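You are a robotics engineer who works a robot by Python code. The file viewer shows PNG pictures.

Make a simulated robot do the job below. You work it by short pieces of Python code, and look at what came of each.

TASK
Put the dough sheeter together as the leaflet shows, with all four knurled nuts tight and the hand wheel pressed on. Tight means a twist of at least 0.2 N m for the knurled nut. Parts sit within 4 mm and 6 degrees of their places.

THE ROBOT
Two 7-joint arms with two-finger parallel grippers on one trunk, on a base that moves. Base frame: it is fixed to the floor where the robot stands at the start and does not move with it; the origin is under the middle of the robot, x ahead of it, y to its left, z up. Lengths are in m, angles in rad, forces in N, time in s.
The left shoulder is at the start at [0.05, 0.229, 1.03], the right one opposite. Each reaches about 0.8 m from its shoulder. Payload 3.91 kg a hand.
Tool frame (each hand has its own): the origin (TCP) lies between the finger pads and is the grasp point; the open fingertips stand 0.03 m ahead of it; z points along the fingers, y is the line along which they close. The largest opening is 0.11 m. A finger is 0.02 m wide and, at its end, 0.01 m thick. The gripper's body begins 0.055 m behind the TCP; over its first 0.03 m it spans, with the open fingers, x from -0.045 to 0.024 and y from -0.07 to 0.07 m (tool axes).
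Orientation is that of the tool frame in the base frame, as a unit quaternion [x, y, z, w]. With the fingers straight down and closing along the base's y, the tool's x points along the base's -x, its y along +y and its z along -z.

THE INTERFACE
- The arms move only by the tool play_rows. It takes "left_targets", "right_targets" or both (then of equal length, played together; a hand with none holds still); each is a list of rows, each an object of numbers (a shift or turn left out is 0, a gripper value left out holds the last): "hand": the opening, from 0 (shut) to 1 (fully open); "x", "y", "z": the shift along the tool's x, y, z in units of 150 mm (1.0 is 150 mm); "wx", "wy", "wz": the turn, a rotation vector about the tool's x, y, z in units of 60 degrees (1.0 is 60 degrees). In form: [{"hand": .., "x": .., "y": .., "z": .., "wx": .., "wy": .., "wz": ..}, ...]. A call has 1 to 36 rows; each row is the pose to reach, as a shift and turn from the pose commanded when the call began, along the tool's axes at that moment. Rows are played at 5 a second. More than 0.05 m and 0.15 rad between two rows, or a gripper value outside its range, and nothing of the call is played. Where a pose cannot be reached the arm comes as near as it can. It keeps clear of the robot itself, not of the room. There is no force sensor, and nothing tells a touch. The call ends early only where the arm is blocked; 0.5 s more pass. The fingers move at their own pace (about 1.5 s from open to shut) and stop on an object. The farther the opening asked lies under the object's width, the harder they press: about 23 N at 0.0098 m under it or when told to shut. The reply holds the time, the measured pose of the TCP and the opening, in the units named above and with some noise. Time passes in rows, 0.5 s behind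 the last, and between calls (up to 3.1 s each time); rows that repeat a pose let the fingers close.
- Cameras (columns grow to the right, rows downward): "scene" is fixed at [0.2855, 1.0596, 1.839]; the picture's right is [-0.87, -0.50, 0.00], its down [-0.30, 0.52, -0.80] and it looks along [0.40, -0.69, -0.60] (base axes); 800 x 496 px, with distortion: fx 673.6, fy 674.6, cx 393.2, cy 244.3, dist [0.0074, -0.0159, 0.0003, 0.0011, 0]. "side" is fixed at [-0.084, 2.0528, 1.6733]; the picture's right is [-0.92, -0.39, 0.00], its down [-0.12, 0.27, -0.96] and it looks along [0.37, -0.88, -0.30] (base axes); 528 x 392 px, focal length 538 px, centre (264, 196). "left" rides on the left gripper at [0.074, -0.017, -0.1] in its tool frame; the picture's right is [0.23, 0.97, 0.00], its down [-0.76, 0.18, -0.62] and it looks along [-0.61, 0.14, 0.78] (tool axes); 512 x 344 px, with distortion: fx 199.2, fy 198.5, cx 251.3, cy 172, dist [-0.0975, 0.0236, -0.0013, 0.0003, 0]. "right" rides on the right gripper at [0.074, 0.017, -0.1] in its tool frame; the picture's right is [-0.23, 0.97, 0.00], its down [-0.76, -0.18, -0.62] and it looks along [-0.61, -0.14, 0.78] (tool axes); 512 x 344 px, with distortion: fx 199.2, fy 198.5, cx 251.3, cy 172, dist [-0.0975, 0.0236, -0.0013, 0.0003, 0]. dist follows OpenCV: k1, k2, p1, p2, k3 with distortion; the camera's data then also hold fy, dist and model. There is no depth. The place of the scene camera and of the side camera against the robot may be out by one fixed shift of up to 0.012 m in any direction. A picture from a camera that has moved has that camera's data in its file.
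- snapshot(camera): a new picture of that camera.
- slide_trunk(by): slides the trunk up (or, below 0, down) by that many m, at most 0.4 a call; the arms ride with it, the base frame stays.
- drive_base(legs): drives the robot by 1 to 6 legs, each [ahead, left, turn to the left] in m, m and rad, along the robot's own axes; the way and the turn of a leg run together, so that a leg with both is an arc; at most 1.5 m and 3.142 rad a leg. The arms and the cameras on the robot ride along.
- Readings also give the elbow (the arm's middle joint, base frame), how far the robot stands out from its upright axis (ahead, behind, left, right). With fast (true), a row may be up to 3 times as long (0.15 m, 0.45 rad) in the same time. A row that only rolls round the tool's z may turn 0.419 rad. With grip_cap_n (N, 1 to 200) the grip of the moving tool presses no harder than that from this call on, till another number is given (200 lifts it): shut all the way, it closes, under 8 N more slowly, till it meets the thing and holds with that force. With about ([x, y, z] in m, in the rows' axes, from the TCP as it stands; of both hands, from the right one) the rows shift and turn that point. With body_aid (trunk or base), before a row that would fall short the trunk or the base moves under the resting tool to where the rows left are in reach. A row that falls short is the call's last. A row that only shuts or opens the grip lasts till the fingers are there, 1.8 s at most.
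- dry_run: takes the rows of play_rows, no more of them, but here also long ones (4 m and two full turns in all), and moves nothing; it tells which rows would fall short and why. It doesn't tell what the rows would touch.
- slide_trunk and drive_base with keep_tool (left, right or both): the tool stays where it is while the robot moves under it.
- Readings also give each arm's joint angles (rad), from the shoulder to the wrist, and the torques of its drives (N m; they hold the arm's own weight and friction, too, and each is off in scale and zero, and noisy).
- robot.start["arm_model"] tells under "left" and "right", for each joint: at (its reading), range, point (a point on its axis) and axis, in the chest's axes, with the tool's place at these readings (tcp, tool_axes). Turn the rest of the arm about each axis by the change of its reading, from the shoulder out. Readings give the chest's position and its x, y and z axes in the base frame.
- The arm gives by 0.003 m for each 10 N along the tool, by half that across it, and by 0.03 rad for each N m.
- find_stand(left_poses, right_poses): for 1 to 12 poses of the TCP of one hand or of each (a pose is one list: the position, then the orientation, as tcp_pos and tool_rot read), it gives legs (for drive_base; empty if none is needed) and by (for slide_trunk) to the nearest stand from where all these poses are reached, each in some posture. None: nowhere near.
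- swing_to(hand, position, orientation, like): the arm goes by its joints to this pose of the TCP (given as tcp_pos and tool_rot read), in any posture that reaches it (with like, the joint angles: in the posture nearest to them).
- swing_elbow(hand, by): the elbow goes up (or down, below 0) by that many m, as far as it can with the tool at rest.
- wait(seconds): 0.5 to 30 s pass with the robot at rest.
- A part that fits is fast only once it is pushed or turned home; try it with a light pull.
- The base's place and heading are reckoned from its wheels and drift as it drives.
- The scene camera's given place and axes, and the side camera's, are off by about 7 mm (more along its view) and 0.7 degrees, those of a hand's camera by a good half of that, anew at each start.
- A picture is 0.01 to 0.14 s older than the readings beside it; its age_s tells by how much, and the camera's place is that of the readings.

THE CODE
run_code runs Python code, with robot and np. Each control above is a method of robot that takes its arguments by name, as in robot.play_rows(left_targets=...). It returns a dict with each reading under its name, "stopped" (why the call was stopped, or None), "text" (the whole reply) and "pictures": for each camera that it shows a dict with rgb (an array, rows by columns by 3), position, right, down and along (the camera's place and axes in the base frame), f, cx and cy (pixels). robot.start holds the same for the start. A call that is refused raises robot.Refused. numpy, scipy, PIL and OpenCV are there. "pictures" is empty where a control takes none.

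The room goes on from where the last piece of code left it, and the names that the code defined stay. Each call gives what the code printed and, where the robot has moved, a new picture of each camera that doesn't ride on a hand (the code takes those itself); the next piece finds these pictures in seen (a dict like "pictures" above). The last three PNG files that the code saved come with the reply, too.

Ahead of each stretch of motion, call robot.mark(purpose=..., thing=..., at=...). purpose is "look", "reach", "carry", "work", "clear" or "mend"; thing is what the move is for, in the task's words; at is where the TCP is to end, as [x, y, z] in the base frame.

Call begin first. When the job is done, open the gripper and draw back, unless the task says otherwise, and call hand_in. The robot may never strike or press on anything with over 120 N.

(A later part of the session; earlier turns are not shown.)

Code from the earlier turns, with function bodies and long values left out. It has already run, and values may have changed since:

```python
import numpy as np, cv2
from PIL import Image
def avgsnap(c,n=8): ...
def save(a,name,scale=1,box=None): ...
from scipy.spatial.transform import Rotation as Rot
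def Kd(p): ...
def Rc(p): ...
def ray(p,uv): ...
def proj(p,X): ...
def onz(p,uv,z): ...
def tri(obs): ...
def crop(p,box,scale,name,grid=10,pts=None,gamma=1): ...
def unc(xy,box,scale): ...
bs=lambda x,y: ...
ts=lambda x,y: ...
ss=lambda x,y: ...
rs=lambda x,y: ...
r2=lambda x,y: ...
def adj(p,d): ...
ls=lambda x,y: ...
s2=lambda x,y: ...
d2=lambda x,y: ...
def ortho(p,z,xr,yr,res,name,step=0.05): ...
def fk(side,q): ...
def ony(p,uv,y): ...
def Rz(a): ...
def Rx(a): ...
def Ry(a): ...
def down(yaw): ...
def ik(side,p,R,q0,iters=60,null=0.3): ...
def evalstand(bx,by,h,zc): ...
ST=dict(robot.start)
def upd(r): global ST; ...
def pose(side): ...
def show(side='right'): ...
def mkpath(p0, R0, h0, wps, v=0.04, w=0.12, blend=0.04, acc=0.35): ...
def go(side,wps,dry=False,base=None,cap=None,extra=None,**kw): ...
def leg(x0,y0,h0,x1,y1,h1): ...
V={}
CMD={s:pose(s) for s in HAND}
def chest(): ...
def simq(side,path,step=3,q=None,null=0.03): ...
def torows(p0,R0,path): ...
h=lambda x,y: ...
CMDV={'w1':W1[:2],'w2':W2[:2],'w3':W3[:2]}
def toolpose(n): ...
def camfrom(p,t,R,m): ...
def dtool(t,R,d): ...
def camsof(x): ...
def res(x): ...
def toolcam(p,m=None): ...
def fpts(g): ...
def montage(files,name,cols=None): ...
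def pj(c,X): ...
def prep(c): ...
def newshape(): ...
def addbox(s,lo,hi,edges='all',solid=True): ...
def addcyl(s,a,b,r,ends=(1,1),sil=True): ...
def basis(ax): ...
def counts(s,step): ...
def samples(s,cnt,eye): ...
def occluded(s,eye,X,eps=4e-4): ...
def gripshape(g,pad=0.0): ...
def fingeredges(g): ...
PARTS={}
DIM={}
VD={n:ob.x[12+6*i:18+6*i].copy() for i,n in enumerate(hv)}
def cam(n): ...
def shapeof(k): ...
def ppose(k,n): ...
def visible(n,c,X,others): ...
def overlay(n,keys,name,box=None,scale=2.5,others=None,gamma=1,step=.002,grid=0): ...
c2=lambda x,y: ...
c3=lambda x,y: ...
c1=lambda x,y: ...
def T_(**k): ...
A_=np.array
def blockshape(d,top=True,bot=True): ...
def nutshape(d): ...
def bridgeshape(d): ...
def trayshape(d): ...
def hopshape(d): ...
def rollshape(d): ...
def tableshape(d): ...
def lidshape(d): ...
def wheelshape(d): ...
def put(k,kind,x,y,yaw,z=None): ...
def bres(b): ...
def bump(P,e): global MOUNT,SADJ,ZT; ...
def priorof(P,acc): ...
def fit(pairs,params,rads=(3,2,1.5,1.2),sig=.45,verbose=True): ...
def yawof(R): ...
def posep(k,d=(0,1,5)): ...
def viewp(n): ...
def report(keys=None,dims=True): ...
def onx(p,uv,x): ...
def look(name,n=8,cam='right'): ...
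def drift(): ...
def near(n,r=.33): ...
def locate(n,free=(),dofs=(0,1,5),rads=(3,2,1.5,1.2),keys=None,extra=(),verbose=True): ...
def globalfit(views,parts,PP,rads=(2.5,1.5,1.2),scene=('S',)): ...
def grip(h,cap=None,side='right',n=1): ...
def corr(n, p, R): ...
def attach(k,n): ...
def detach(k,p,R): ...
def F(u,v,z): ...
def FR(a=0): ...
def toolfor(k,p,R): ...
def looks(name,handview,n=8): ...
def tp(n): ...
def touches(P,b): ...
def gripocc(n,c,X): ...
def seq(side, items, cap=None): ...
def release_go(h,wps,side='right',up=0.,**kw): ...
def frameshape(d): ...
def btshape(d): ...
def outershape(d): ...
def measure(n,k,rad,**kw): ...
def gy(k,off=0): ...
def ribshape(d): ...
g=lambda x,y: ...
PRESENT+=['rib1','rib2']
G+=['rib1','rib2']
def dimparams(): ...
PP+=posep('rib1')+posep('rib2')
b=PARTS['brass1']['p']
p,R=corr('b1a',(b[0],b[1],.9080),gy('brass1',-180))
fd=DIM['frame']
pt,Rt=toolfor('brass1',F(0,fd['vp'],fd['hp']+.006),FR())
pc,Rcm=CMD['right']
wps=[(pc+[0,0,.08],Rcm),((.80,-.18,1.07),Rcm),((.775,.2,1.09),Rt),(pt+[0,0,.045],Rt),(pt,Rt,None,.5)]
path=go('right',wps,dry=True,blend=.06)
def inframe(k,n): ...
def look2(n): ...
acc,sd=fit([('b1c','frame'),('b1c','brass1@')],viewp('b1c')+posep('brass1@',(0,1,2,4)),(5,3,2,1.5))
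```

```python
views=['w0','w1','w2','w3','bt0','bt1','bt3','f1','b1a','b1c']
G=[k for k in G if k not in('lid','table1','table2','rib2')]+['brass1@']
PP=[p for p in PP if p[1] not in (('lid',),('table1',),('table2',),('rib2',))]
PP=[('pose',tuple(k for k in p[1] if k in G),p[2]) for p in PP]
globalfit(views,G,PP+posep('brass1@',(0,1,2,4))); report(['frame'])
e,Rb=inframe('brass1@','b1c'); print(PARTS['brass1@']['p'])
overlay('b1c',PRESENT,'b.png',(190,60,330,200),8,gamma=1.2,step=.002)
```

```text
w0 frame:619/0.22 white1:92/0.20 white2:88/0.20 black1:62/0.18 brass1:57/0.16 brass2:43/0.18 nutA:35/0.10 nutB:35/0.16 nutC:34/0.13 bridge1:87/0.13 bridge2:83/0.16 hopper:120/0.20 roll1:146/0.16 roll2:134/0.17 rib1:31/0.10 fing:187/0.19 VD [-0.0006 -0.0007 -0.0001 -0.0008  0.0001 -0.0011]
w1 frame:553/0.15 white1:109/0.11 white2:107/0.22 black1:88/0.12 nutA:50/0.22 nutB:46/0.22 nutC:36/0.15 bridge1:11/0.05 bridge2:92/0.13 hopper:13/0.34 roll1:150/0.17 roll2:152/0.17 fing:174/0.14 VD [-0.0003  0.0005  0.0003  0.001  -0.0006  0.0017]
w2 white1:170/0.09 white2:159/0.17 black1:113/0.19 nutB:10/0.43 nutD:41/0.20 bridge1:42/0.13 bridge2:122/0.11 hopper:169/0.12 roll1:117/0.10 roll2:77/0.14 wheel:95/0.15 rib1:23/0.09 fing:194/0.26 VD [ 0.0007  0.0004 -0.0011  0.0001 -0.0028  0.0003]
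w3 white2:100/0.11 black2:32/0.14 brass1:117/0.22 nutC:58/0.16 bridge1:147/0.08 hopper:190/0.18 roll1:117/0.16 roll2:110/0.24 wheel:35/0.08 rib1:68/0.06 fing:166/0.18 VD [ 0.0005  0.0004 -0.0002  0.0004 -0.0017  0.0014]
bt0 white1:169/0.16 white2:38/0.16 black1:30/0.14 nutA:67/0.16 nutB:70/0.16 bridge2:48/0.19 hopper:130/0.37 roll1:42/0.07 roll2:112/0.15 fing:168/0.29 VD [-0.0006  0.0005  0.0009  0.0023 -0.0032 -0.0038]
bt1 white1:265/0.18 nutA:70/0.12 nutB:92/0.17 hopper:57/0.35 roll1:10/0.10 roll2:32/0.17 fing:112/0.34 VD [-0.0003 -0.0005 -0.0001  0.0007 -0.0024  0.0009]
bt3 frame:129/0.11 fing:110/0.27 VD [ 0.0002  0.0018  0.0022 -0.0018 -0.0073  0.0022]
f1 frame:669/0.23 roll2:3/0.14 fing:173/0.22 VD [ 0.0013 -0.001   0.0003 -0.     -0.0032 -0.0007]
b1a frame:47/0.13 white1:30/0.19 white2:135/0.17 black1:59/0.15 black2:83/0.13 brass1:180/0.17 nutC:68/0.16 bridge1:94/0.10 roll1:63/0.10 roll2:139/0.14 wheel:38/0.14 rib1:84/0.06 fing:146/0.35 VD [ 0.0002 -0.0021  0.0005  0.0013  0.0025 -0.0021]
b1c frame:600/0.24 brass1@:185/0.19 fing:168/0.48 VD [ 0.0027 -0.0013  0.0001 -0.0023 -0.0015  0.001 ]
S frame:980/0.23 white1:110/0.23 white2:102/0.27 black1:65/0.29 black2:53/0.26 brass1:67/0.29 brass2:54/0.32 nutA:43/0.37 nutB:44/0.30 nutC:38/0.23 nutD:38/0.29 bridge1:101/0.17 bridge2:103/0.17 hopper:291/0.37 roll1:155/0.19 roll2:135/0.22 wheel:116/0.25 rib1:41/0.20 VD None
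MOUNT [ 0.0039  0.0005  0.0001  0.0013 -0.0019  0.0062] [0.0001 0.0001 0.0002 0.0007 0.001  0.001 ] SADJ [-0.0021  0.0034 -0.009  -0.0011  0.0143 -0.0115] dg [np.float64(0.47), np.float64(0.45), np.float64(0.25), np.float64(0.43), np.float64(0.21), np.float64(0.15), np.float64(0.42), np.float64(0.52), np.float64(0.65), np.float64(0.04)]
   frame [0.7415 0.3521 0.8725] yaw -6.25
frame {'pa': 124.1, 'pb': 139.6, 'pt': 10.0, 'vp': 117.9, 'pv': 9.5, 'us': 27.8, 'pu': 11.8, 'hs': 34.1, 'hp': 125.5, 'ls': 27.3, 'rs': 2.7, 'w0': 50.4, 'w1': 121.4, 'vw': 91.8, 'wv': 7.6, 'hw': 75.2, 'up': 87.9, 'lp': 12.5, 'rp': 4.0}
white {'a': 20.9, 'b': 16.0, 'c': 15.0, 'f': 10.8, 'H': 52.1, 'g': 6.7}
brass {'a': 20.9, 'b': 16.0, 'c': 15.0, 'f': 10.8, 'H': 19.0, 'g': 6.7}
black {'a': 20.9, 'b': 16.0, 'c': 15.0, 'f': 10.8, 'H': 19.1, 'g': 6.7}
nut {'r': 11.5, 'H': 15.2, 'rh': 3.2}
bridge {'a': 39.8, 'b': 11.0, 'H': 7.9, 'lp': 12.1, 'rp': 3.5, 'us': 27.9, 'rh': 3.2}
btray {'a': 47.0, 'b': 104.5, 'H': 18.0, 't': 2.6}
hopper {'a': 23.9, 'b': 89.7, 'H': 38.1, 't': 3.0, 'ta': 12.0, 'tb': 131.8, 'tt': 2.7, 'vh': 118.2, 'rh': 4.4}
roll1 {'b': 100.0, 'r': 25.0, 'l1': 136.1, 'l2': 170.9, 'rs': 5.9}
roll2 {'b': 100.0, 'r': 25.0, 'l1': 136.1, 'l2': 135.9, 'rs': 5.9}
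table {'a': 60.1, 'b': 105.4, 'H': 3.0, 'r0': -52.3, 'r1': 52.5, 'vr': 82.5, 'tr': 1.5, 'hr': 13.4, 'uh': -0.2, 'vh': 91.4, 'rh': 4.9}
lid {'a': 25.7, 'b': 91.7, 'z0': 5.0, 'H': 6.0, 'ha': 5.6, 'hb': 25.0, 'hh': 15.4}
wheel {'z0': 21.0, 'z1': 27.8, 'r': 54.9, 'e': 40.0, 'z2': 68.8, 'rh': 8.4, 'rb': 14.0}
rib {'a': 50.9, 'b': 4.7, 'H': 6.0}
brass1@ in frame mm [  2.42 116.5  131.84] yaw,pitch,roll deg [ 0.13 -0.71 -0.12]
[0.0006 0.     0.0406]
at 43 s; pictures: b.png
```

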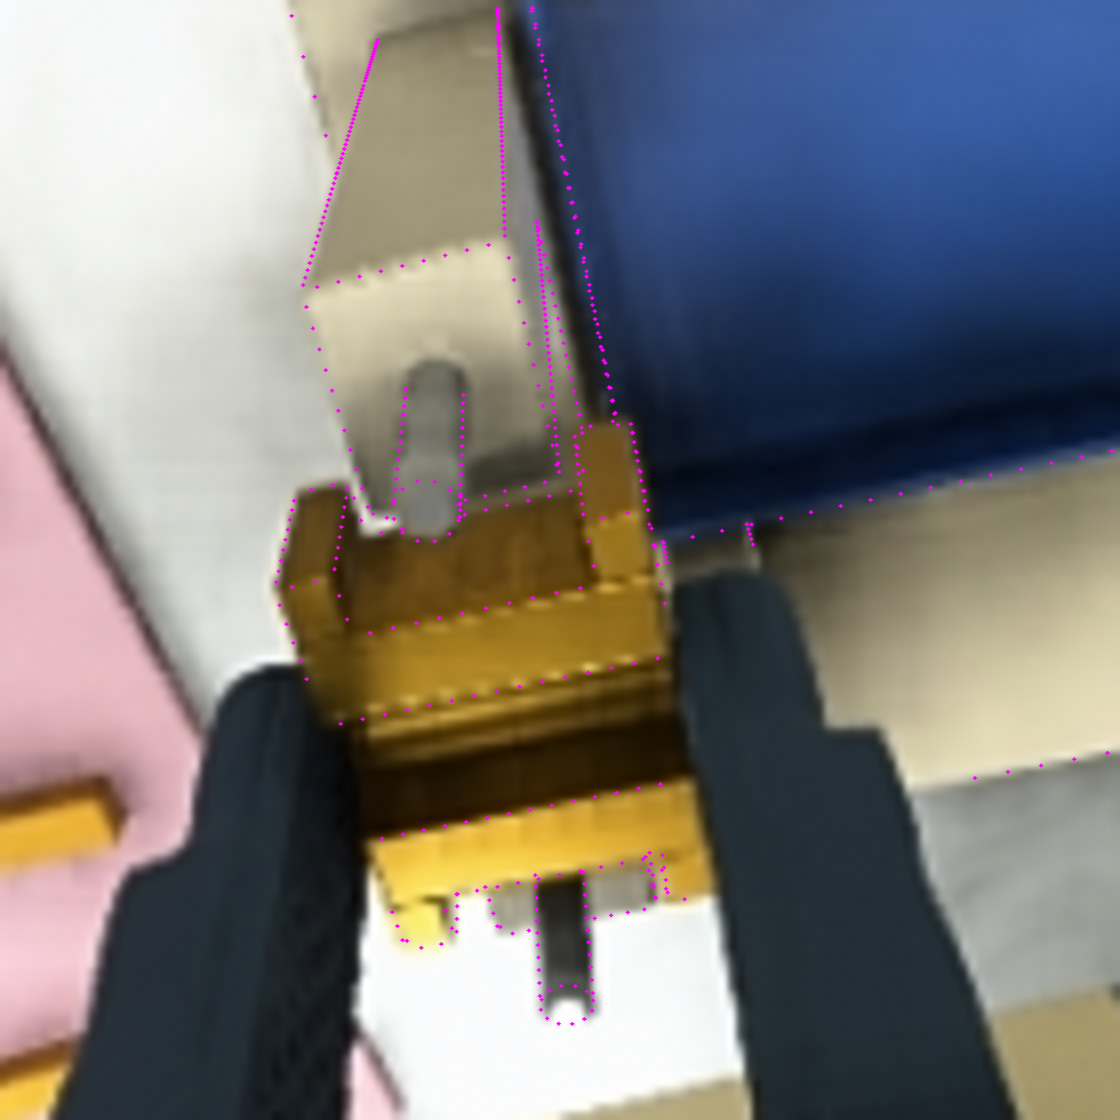

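```python
def aim(k,n,p,R=None):
    # commanded pose that brings the held part (as seen in view n) to p (and R)
    t,Rt=tp(n); pb,Rb=ppose(k,n); dR=np.eye(3) if R is None else R@Rb.T
    t2=np.array(p)-dR@(pb-t); c,Rc_=CMDV[n]
    return c+(t2-t),dR@Rc_
pa,Ra_=aim('brass1@','b1c',F(0,fd['vp'],fd['hp']+.002))
go('right',[(pa,Ra_)],v=.005); drift()
def check(n,k,dofs=(0,),keys=('frame',),rads=(3,2,1.5),prev=None,pic=(190,60,330,200)):
    look2(n)
    if prev: VD[n]=VD[prev].copy()
    fit([(n,q) for q in keys]+[(n,k)],viewp(n)+posep(k,dofs),rads)
    if pic: overlay(n,PRESENT,'b.png',pic,1100/(pic[2]-pic[0]),gamma=1.1,step=.002)
    return inframe(k,n)
check('b1d','brass1@',prev='b1c')
```

```text
reading-cmd mm [-0.9 -0.5  0. ] mrad [-3.9 -1.7 -0.4]
b1d frame:592/0.29 brass1@:183/0.22 VD [ 0.0024 -0.0013 -0.0004 -0.0027 -0.001   0.0012]
brass1@ in frame mm [ -0.28 117.94 126.99] yaw,pitch,roll deg [ 0.14 -0.69 -0.15]
at 44 s; pictures: scene, side, b.png
```

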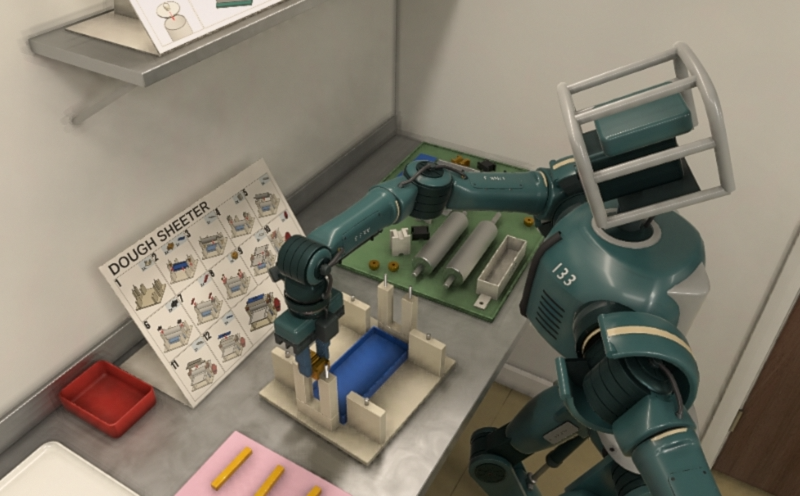

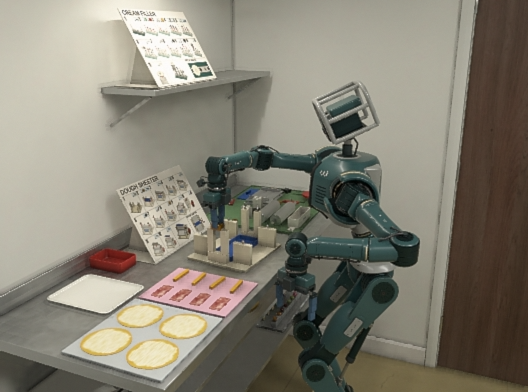

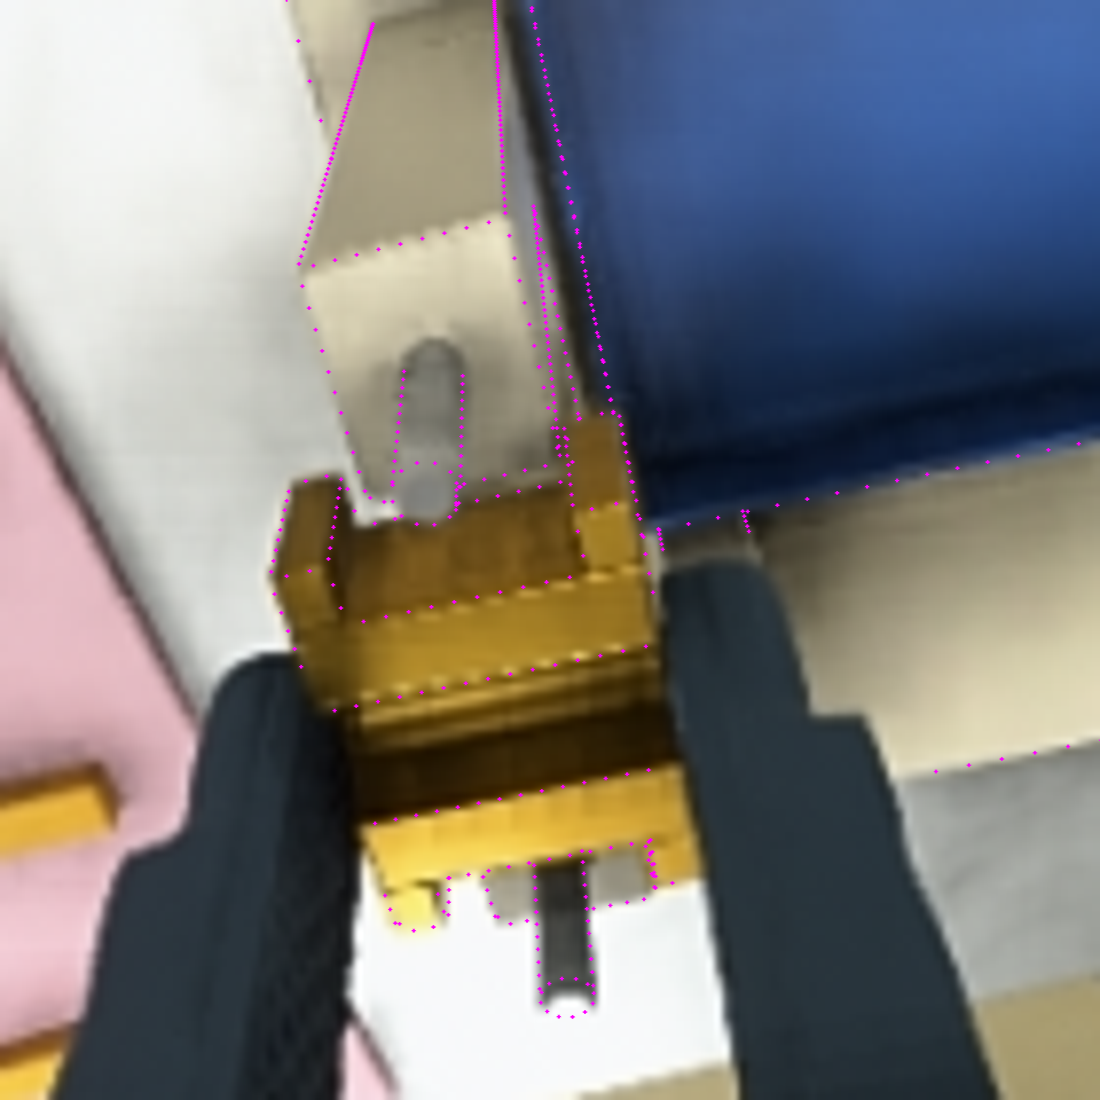

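```python
pa,Ra_=aim('brass1@','b1d',F(0,fd['vp'],fd['hp']-.007))
go('right',[(pa,Ra_)],v=.004); drift(); print(ST['right_joint torques'])
check('b1e','brass1@',prev='b1d',dofs=(0,2)); print(PARTS['brass1@']['p'])
```

```text
reading-cmd mm [-1.4 -1.5 -1.2] mrad [-3.9 -1.7 -0.4]
[17.92, 1.0, 3.14, -1.78, 0.06, -0.02, 0.23]
b1e frame:579/0.29 brass1@:174/0.25 VD [ 0.002  -0.0012 -0.0005 -0.0028 -0.0019  0.0019]
brass1@ in frame mm [ -0.26 118.03 118.58] yaw,pitch,roll deg [ 0.18 -0.74 -0.15]
[0.0006 0.     0.0404]
at 46 s; pictures: scene, side, b.png
```

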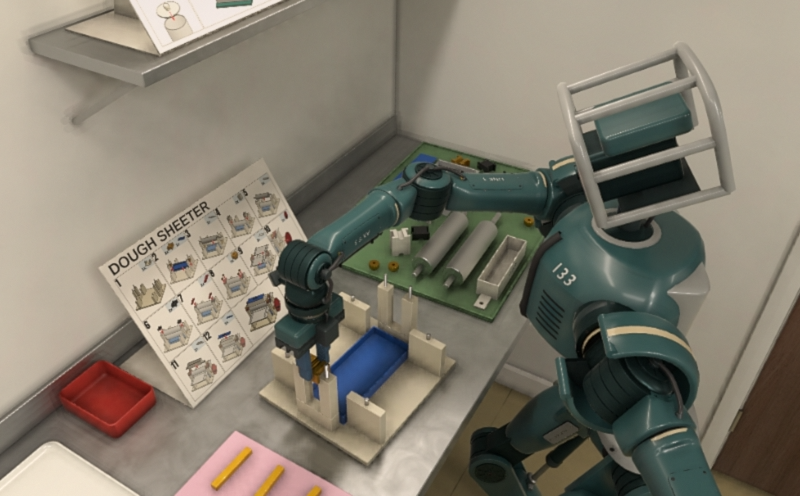

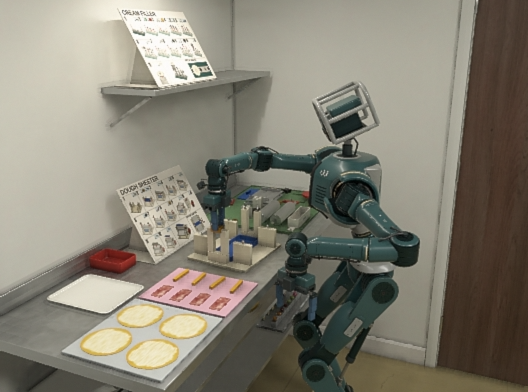

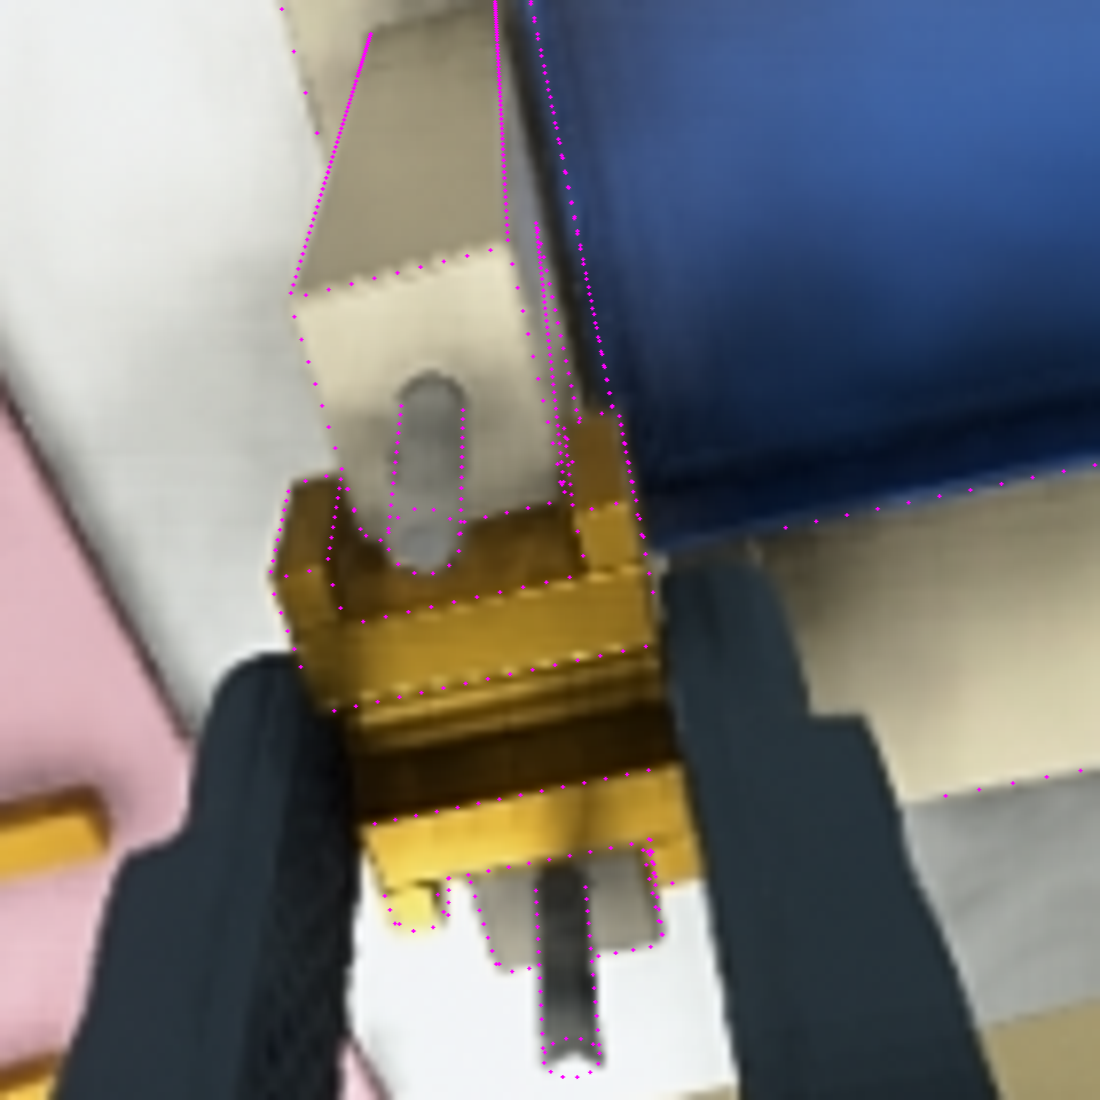

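```python
pa,Ra_=aim('brass1@','b1e',F(0,fd['vp'],.0608))
go('right',[(pa,Ra_)],v=.012); drift(); print(ST['right_joint torques'])
check('b1f','brass1@',prev='b1e',dofs=(0,),pic=None)
robot.mark(purpose='clear',thing='brass bearing block',at=[float(pa[0]),float(pa[1]),1.07])
release_go(.38,[(pa+[0,0,.092],Ra_)],v=.03); drift()
detach('brass1',F(0,fd['vp'],fd['hs']),FR())
look2('b1g'); looks('b1gs','b1g'); locate('b1g',keys=['frame'])
fit([('b1g','brass1!'),('b1gs','brass1!')],posep('brass1!',(0,1,2)),(3,2,1.5)); inframe('brass1!','b1g')
overlay('b1g',PRESENT,'/tmp/c/1.bmp',(190,20,330,200),5,step=.002); overlay('b1gs',PRESENT,'/tmp/c/2.bmp',(280,350,360,450),9,step=.003); montage(['/tmp/c/1.bmp','/tmp/c/2.bmp'],'a.png')
```

```text
reading-cmd mm [-1.  -1.6  0.6] mrad [-3.9 -1.7  1.7]
[17.81, 1.03, 2.82, -1.16, -0.09, -0.02, 0.24]
b1f frame:465/0.34 brass1@:64/0.22 VD [ 0.0027 -0.0005 -0.0006 -0.0058 -0.0019  0.0021]
brass1@ in frame mm [  0.53 118.55  60.68] yaw,pitch,roll deg [ 0.19 -0.76 -0.32]
reading-cmd mm [-1.2 -1.8 -0.6] mrad [-3.9 -1.7  1.7]
b1g frame:778/0.27 VD [ 0.0025 -0.0016 -0.0007 -0.003   0.0002  0.0021]
b1g brass1!:90/0.23 VD [ 0.0025 -0.0016 -0.0007 -0.003   0.0002  0.0021]
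b1gs brass1!:66/0.27 VD None
brass1! in frame mm [  0.83 118.39  36.26] yaw,pitch,roll deg [ 0.  0. -0.]
at 50 s; pictures: scene, side, a.png
```

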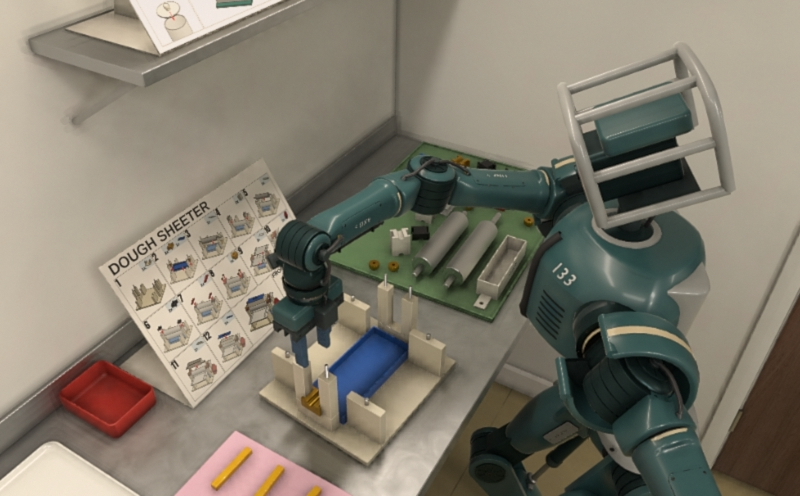

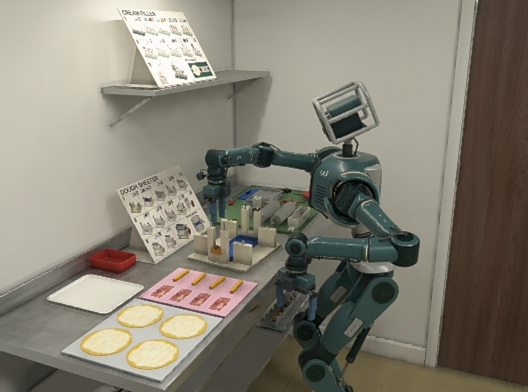

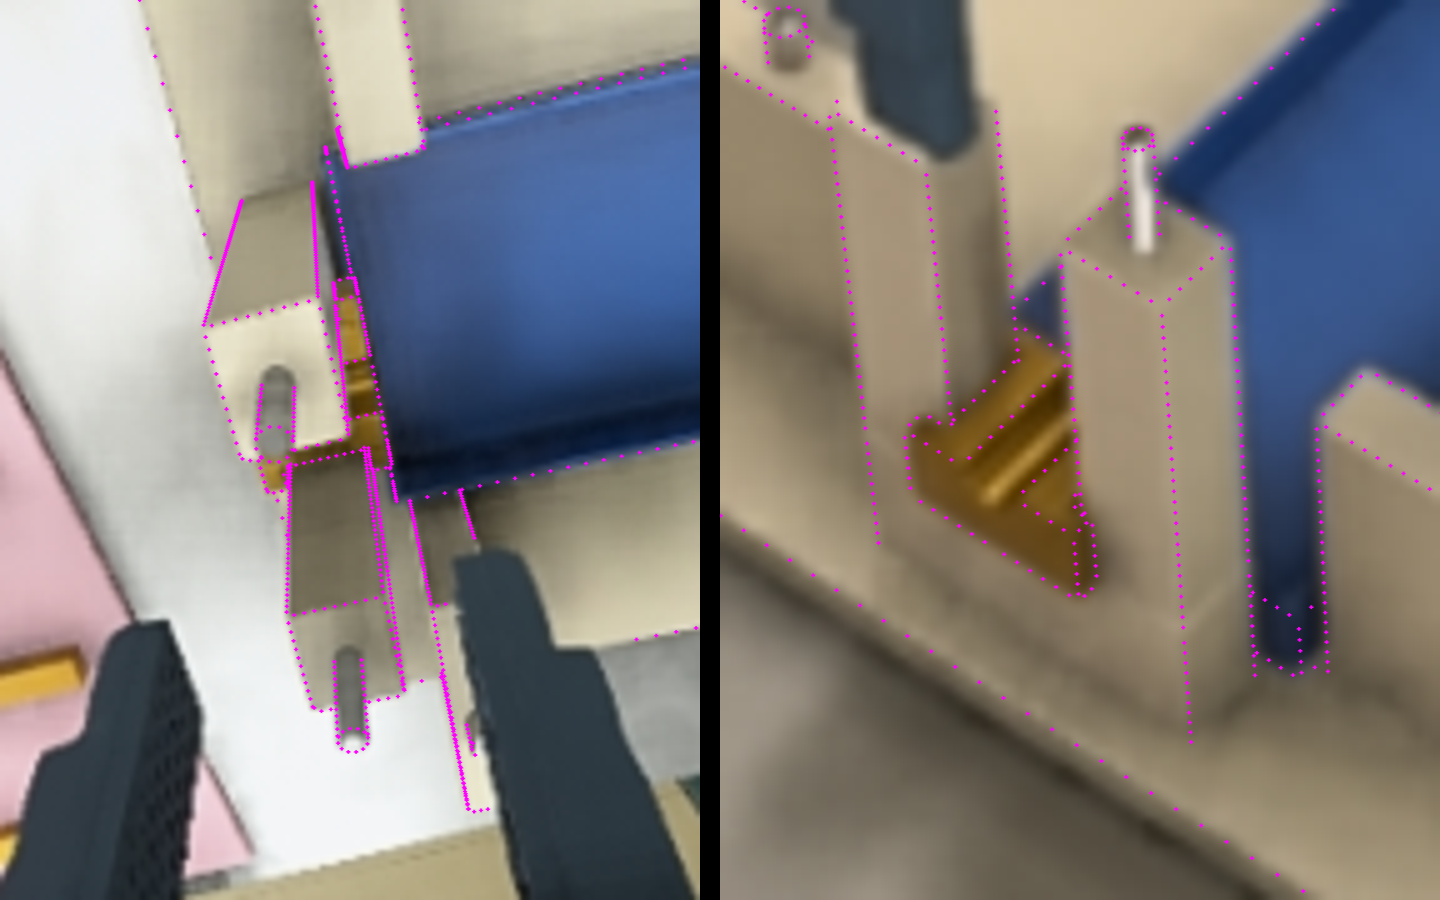

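```python
C={n:cam(n) for n in ['w0','w1','w2','w3','b1a','S','bt0']}
print('corner low',T_(w1=h(97,568),w0=h(80,416),S=ts(457,22)),'corner top',T_(w1=h(60,613),w0=h(52,448)))
a=ortho(C['w3'],.8645,(.85,1.15),(-.58,-.44),.0004,None,.02); b=ortho(C['b1a'],.8645,(.6,.9),(-.58,-.44),.0004,None,.02); c=ortho(C['S'],.8645,(.85,1.15),(-.58,-.44),.0004,None,.02); d=ortho(C['w1'],.8645,(.85,1.15),(-.58,-.44),.0004,None,.02)
Image.fromarray(np.concatenate([a,b[:a.shape[0]],c,d],1)).save('a.png')
```

```text
corner low (array([ 1.1587, -0.5407,  0.8539]), np.float64(1.9)) corner top (array([ 1.1414, -0.5055,  0.9307]), np.float64(0.8))
at 50 s; pictures: a.png
```

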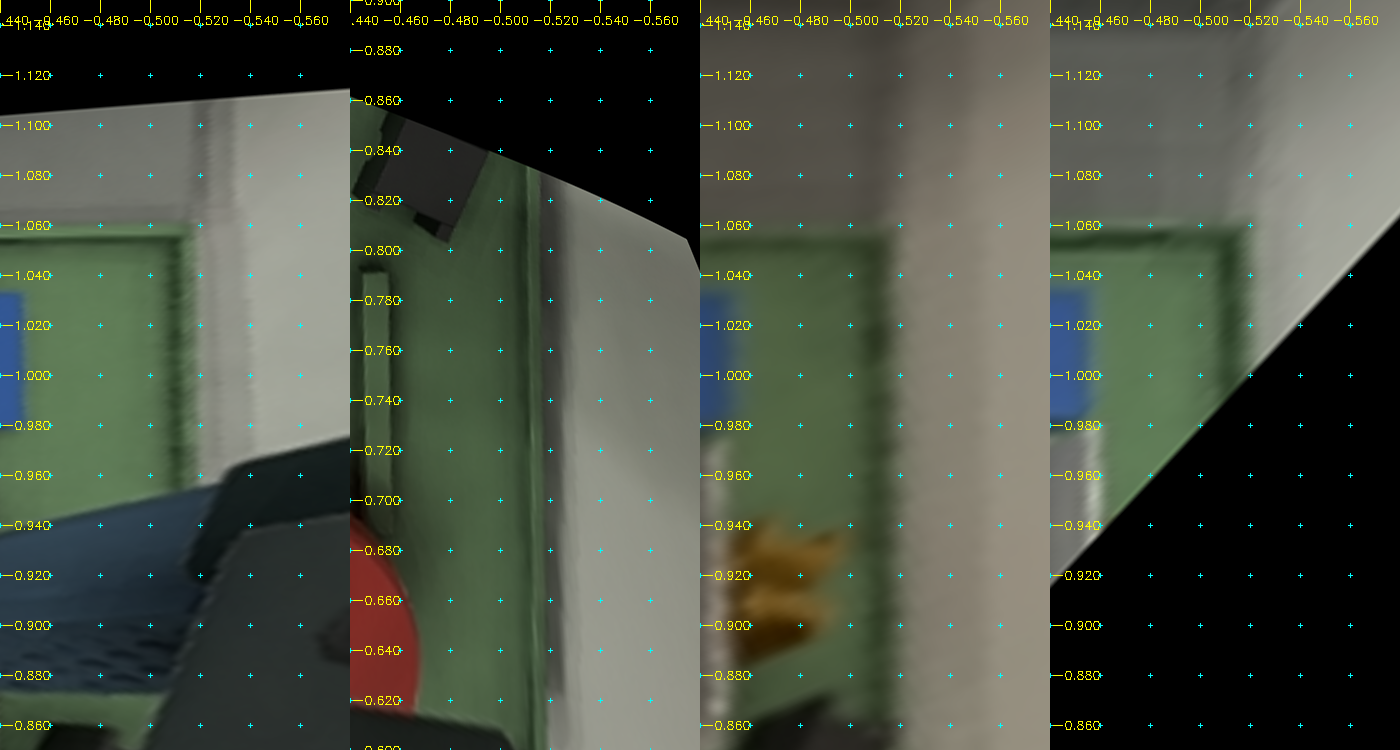

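```python
PARTS['brass1!']['p']=F(.0005,.1182,.036); DIM['frame']['hs']=.0358
b=PARTS['brass2']['p']; robot.mark(purpose='reach',thing='brass bearing block',at=[float(b[0]),float(b[1]),0.908])
Rb2=PARTS['brass2']['R']; Rg=Rot.from_rotvec(Rb2[:,0]*np.radians(-3)).as_matrix()@gy('brass2',-180); print(Rg[:,2])
pg=b+[0,0,.0112]-Rg[:,2]*.03; ppre=pg-Rg[:,2]*.045; print(pg,ppre)
pc,Rcm=CMD['right']
wps=[((.775,.22,1.075),Rcm,.38),((.84,-.15,1.05),Rcm,.38),(ppre+[0,.025,.04],Rg,.37),(ppre,Rg,.365,.6)]
path=go('right',wps,dry=True,blend=.06); simq('right',path,6)
print(robot.dry_run(right_targets=torows(pc,Rcm,path[2::3]+[(ppre,Rg,0),(pg,Rg,0)]))['text'])
```

```text
[-0.0109 -0.0512 -0.9986]
[ 0.9058 -0.4418  0.9078] [ 0.9063 -0.4395  0.9527]
28 rows: every row is in reach
[0.752 0.464 1.066] e 0.0000 [ 1.82 -0.23 -1.56  0.81 -1.35  1.71  1.6 ] elb [0.71 0.17 1.21]
[0.772 0.254 1.074] e 0.0000 [ 1.95  0.51 -1.65  1.74 -1.22  1.63  1.77] elb [ 0.78 -0.05  1.24]
[0.81  0.022 1.062] e 0.0000 [ 2.04  1.26 -1.71  2.07 -1.29  1.77  1.38] elb [ 0.71 -0.25  1.19]
[ 0.854 -0.208  1.038] e 0.0000 [ 1.9   1.72 -1.57  1.78 -1.56  1.91  0.63] elb [ 0.6  -0.33  1.13]
[ 0.906 -0.419  0.981] e 0.0000 [ 1.65  1.62 -1.51  0.93 -1.71  1.68 -0.06] elb [ 0.62 -0.31  1.14]
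[ 0.906 -0.439  0.953] e 0.0000 [ 1.55  1.59 -1.53  0.81 -1.63  1.58 -0.13] elb [ 0.63 -0.31  1.14]
every row is in reach
at 50 s; pictures: scene, side
```

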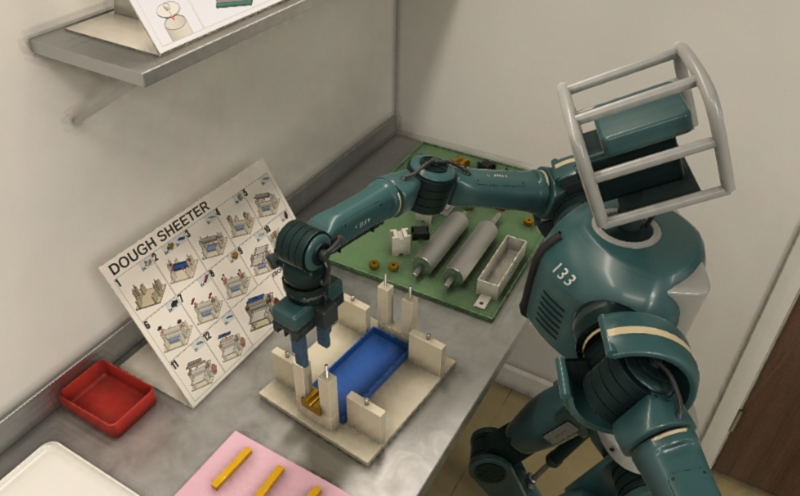

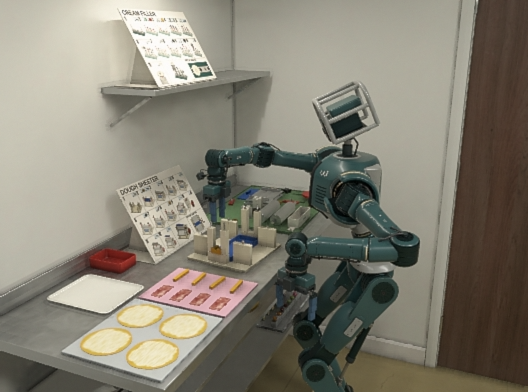

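```python
go('right',wps,blend=.06); show(); drift()
look2('b2a'); 
DIM['table'].update(a=.0597,b=.1045,vr=.0815,r0=-.052,r1=.052); PARTS['table1']['p']=A_([.8928,-.3052,.8860])
locate('b2a',free=['brass2'],keys=['brass2','black2','rib1','rib2','nutC','bridge1','white2','roll2','wheel']); report(['brass2'],False); overlay('b2a',PRESENT,'a.png',(0,0,512,260),2.9,gamma=.8,step=.003)
```

```text
t 55.8 right [ 0.9063 -0.4402  0.9528] x [ 0.9788 -0.205   0.0014] z [-0.0093 -0.0513 -0.9986] gap 0.041 
  q [1.574, 1.593, -1.56, 0.803, -1.63, 1.573, -0.143] tau [3.91, 0.07, 2.7, -0.05, -0.06, -0.04, 0.35] elbow [0.6377, -0.3114, 1.1384] chest [0.3458, 0.1524, 1.1405]
reading-cmd mm [ 0.  -0.7  0.1] mrad [-0.1 -1.4  4.1]
b2a brass2:158/0.15 black2:40/0.13 white2:85/0.24 roll2:12/0.15 VD [-0.0004 -0.0015 -0.0003  0.0012  0.0015 -0.0003]
  brass2 [ 0.9046 -0.4434  0.8666] yaw -11.63
at 56 s; pictures: scene, side, a.png
```

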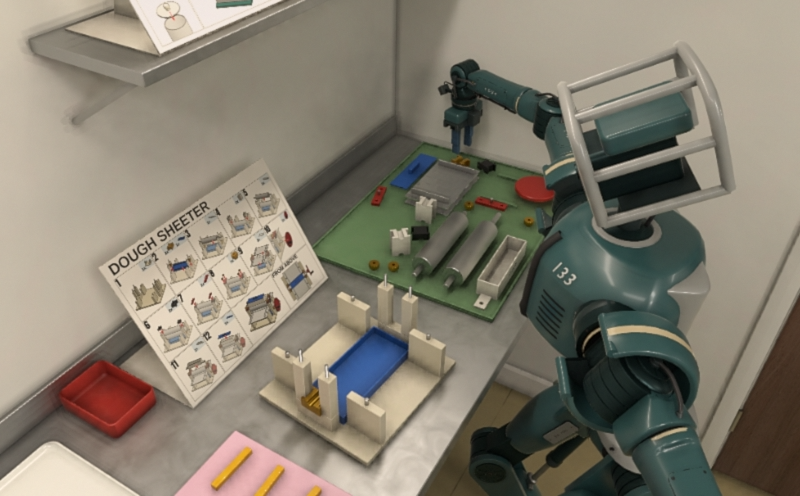

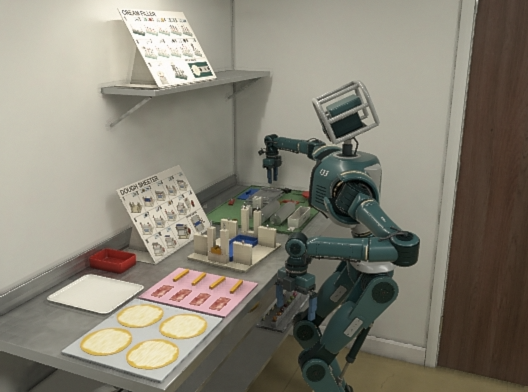

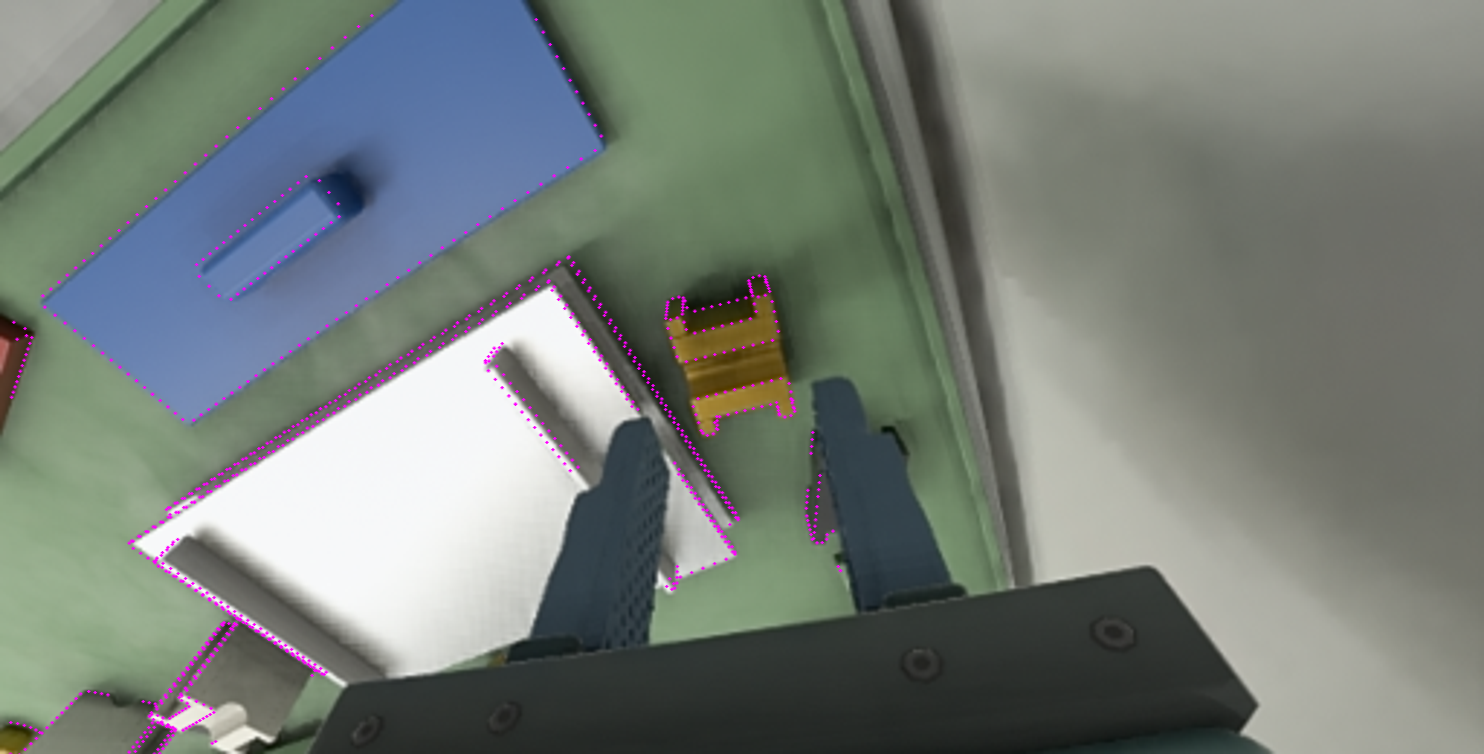

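```python
c=cam('b2a'); print('table edge',onz(c,A_([g(890,2),g(1012,560)]),.8635),'rim',onz(c,A_([g(843,2),g(1000,570)]),.872), 'top table edge',onz(c,A_([g(553,286),g(735,553)]),.889))
b=PARTS['brass2']['p']; Rb2=PARTS['brass2']['R']; Rg=Rot.from_rotvec(Rb2[:,0]*np.radians(-2)).as_matrix()@gy('brass2',-180)
pg=b+[0,0,.0112]-Rg[:,2]*.03-Rb2[:,1]*.0022
p,R=corr('b2a',pg,Rg); pc,Rcm=CMD['right']
go('right',[(p+[0,0,.02],R,.365),(p,R,.365)],v=.015,blend=.01,extra=[0.]); show(); drift()
look2('b2b'); locate('b2b',free=['brass2'],dofs=(0,1,2,3,5),keys=['brass2','black2','table1','white2','roll2']); report(['brass2'],False)
attach('brass2','b2b'); overlay('b2b',V['b2b']['parts'],'a.png',(140,0,450,220),4.8,gamma=.8,step=.003)
```

```text
table edge [[ 0.9727 -0.5221  0.8635]
 [ 0.7455 -0.5182  0.8635]] rim [[ 0.9779 -0.5088  0.872 ]
 [ 0.752  -0.5097  0.872 ]] top table edge [[ 0.9528 -0.4097  0.889 ]
 [ 0.8361 -0.4112  0.889 ]]
t 57.8 right [ 0.9036 -0.443   0.9076] x [ 0.98   -0.199  -0.0022] z [-0.0098 -0.0372 -0.9993] gap 0.0322 
  q [1.461, 1.581, -1.656, 0.771, -1.468, 1.429, -0.173] tau [3.95, 2.29, 2.47, -1.27, -0.17, 0.0, 0.27] elbow [0.6365, -0.3091, 1.1403] chest [0.3458, 0.1525, 1.1405]
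reading-cmd mm [-1.2  0.1 -0.5] mrad [-1.8  4.4  2.3]
b2b brass2:177/0.15 black2:21/0.26 table1:203/0.25 white2:79/0.33 roll2:14/0.48 VD [ 0.0005 -0.0005  0.0018 -0.0069  0.0006  0.0032]
  brass2 [ 0.9057 -0.4446  0.8677] yaw -11.72
brass2 in tool [ 0.0004 -0.0008  0.0422] [-3.1057 -0.0077 -0.0019]
at 58 s; pictures: scene, side, a.png
```

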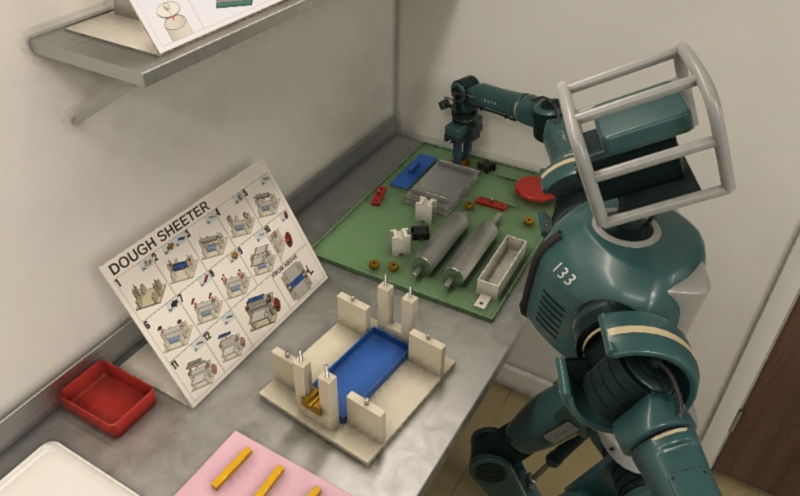

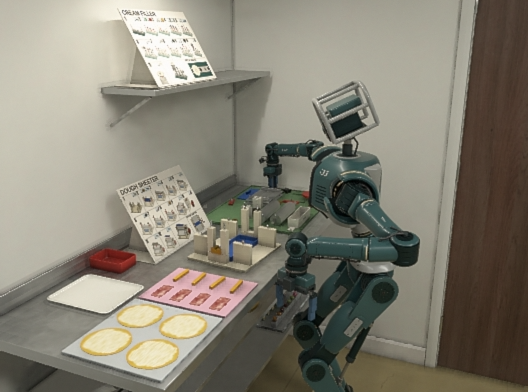

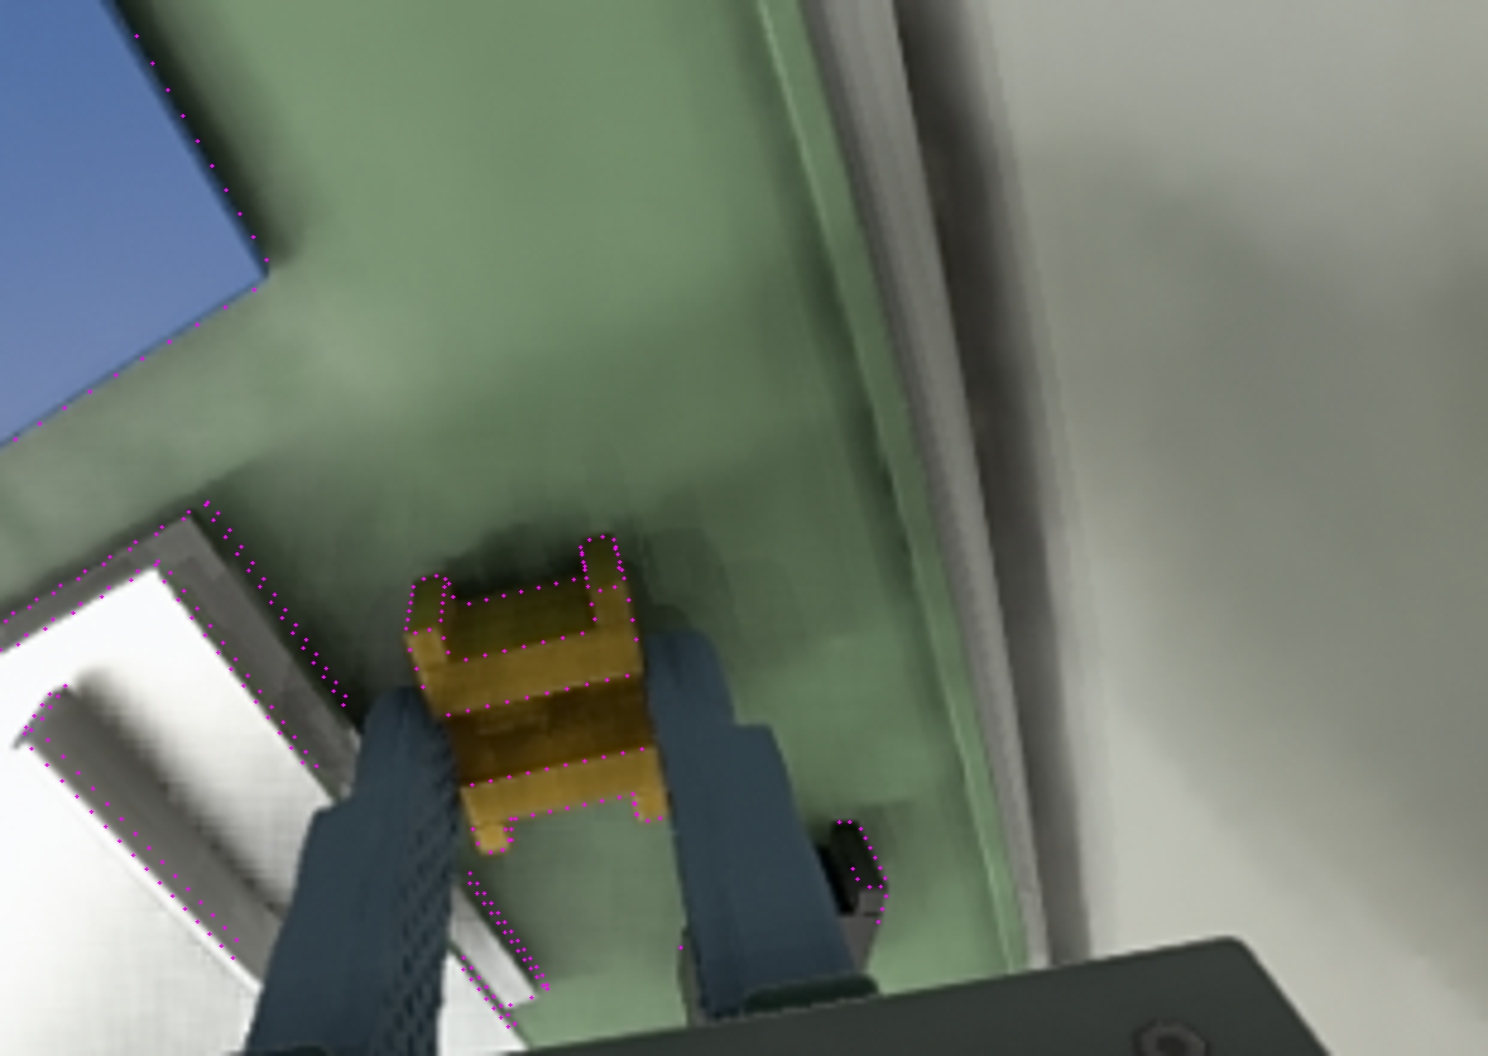

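```python
PARTS['brass2@']['R']=Rx(np.pi); PARTS['brass2@']['p']=A_([.0004,0,.0418])
pt,Rt=toolfor('brass2',F(0,-fd['vp'],fd['hp']+.004),FR()); pc,Rcm=CMD['right']
robot.mark(purpose='carry',thing='brass bearing block',at=[float(pt[0]),float(pt[1]),0.975])
wps=[(pc+[0,.002,.075],Rcm),((.86,-.25,1.05),Rt),(pt+[.005,-.07,.04],Rt),(pt+[0,0,.035],Rt,None,.8),(pt,Rt,None,.4)]
go('right',wps,blend=.05); show(); drift()
check('b2c','brass2@',dofs=(0,1,2,3,4),rads=(5,3,2,1.5)); print(PARTS['brass2@']['p'])
```

```text
t 63.3 right [0.7286 0.2357 1.0434] x [ 0.9944 -0.1058 -0.0038] z [-0.0042 -0.0038 -1.    ] gap 0.032 
  q [1.808, 0.567, -1.518, 1.962, -1.312, 1.66, 1.958] tau [14.34, 0.19, 4.16, -1.9, -0.03, 0.03, 0.25] elbow [0.7915, -0.0571, 1.2046] chest [0.3476, 0.1514, 1.1371]
reading-cmd mm [ 0.3  0.8 -0.5] mrad [-3.8  4.2  3.1]
b2c frame:874/0.21 brass2@:181/0.19 VD [ 0.0023 -0.0006 -0.0007 -0.0029  0.004   0.0028]
brass2@ in frame mm [   2.99 -117.67  129.02] yaw,pitch,roll deg [ 0.17 -0.42  2.15]
[ 0.0012 -0.0007  0.0416]
at 63 s; pictures: scene, side, b.png
```

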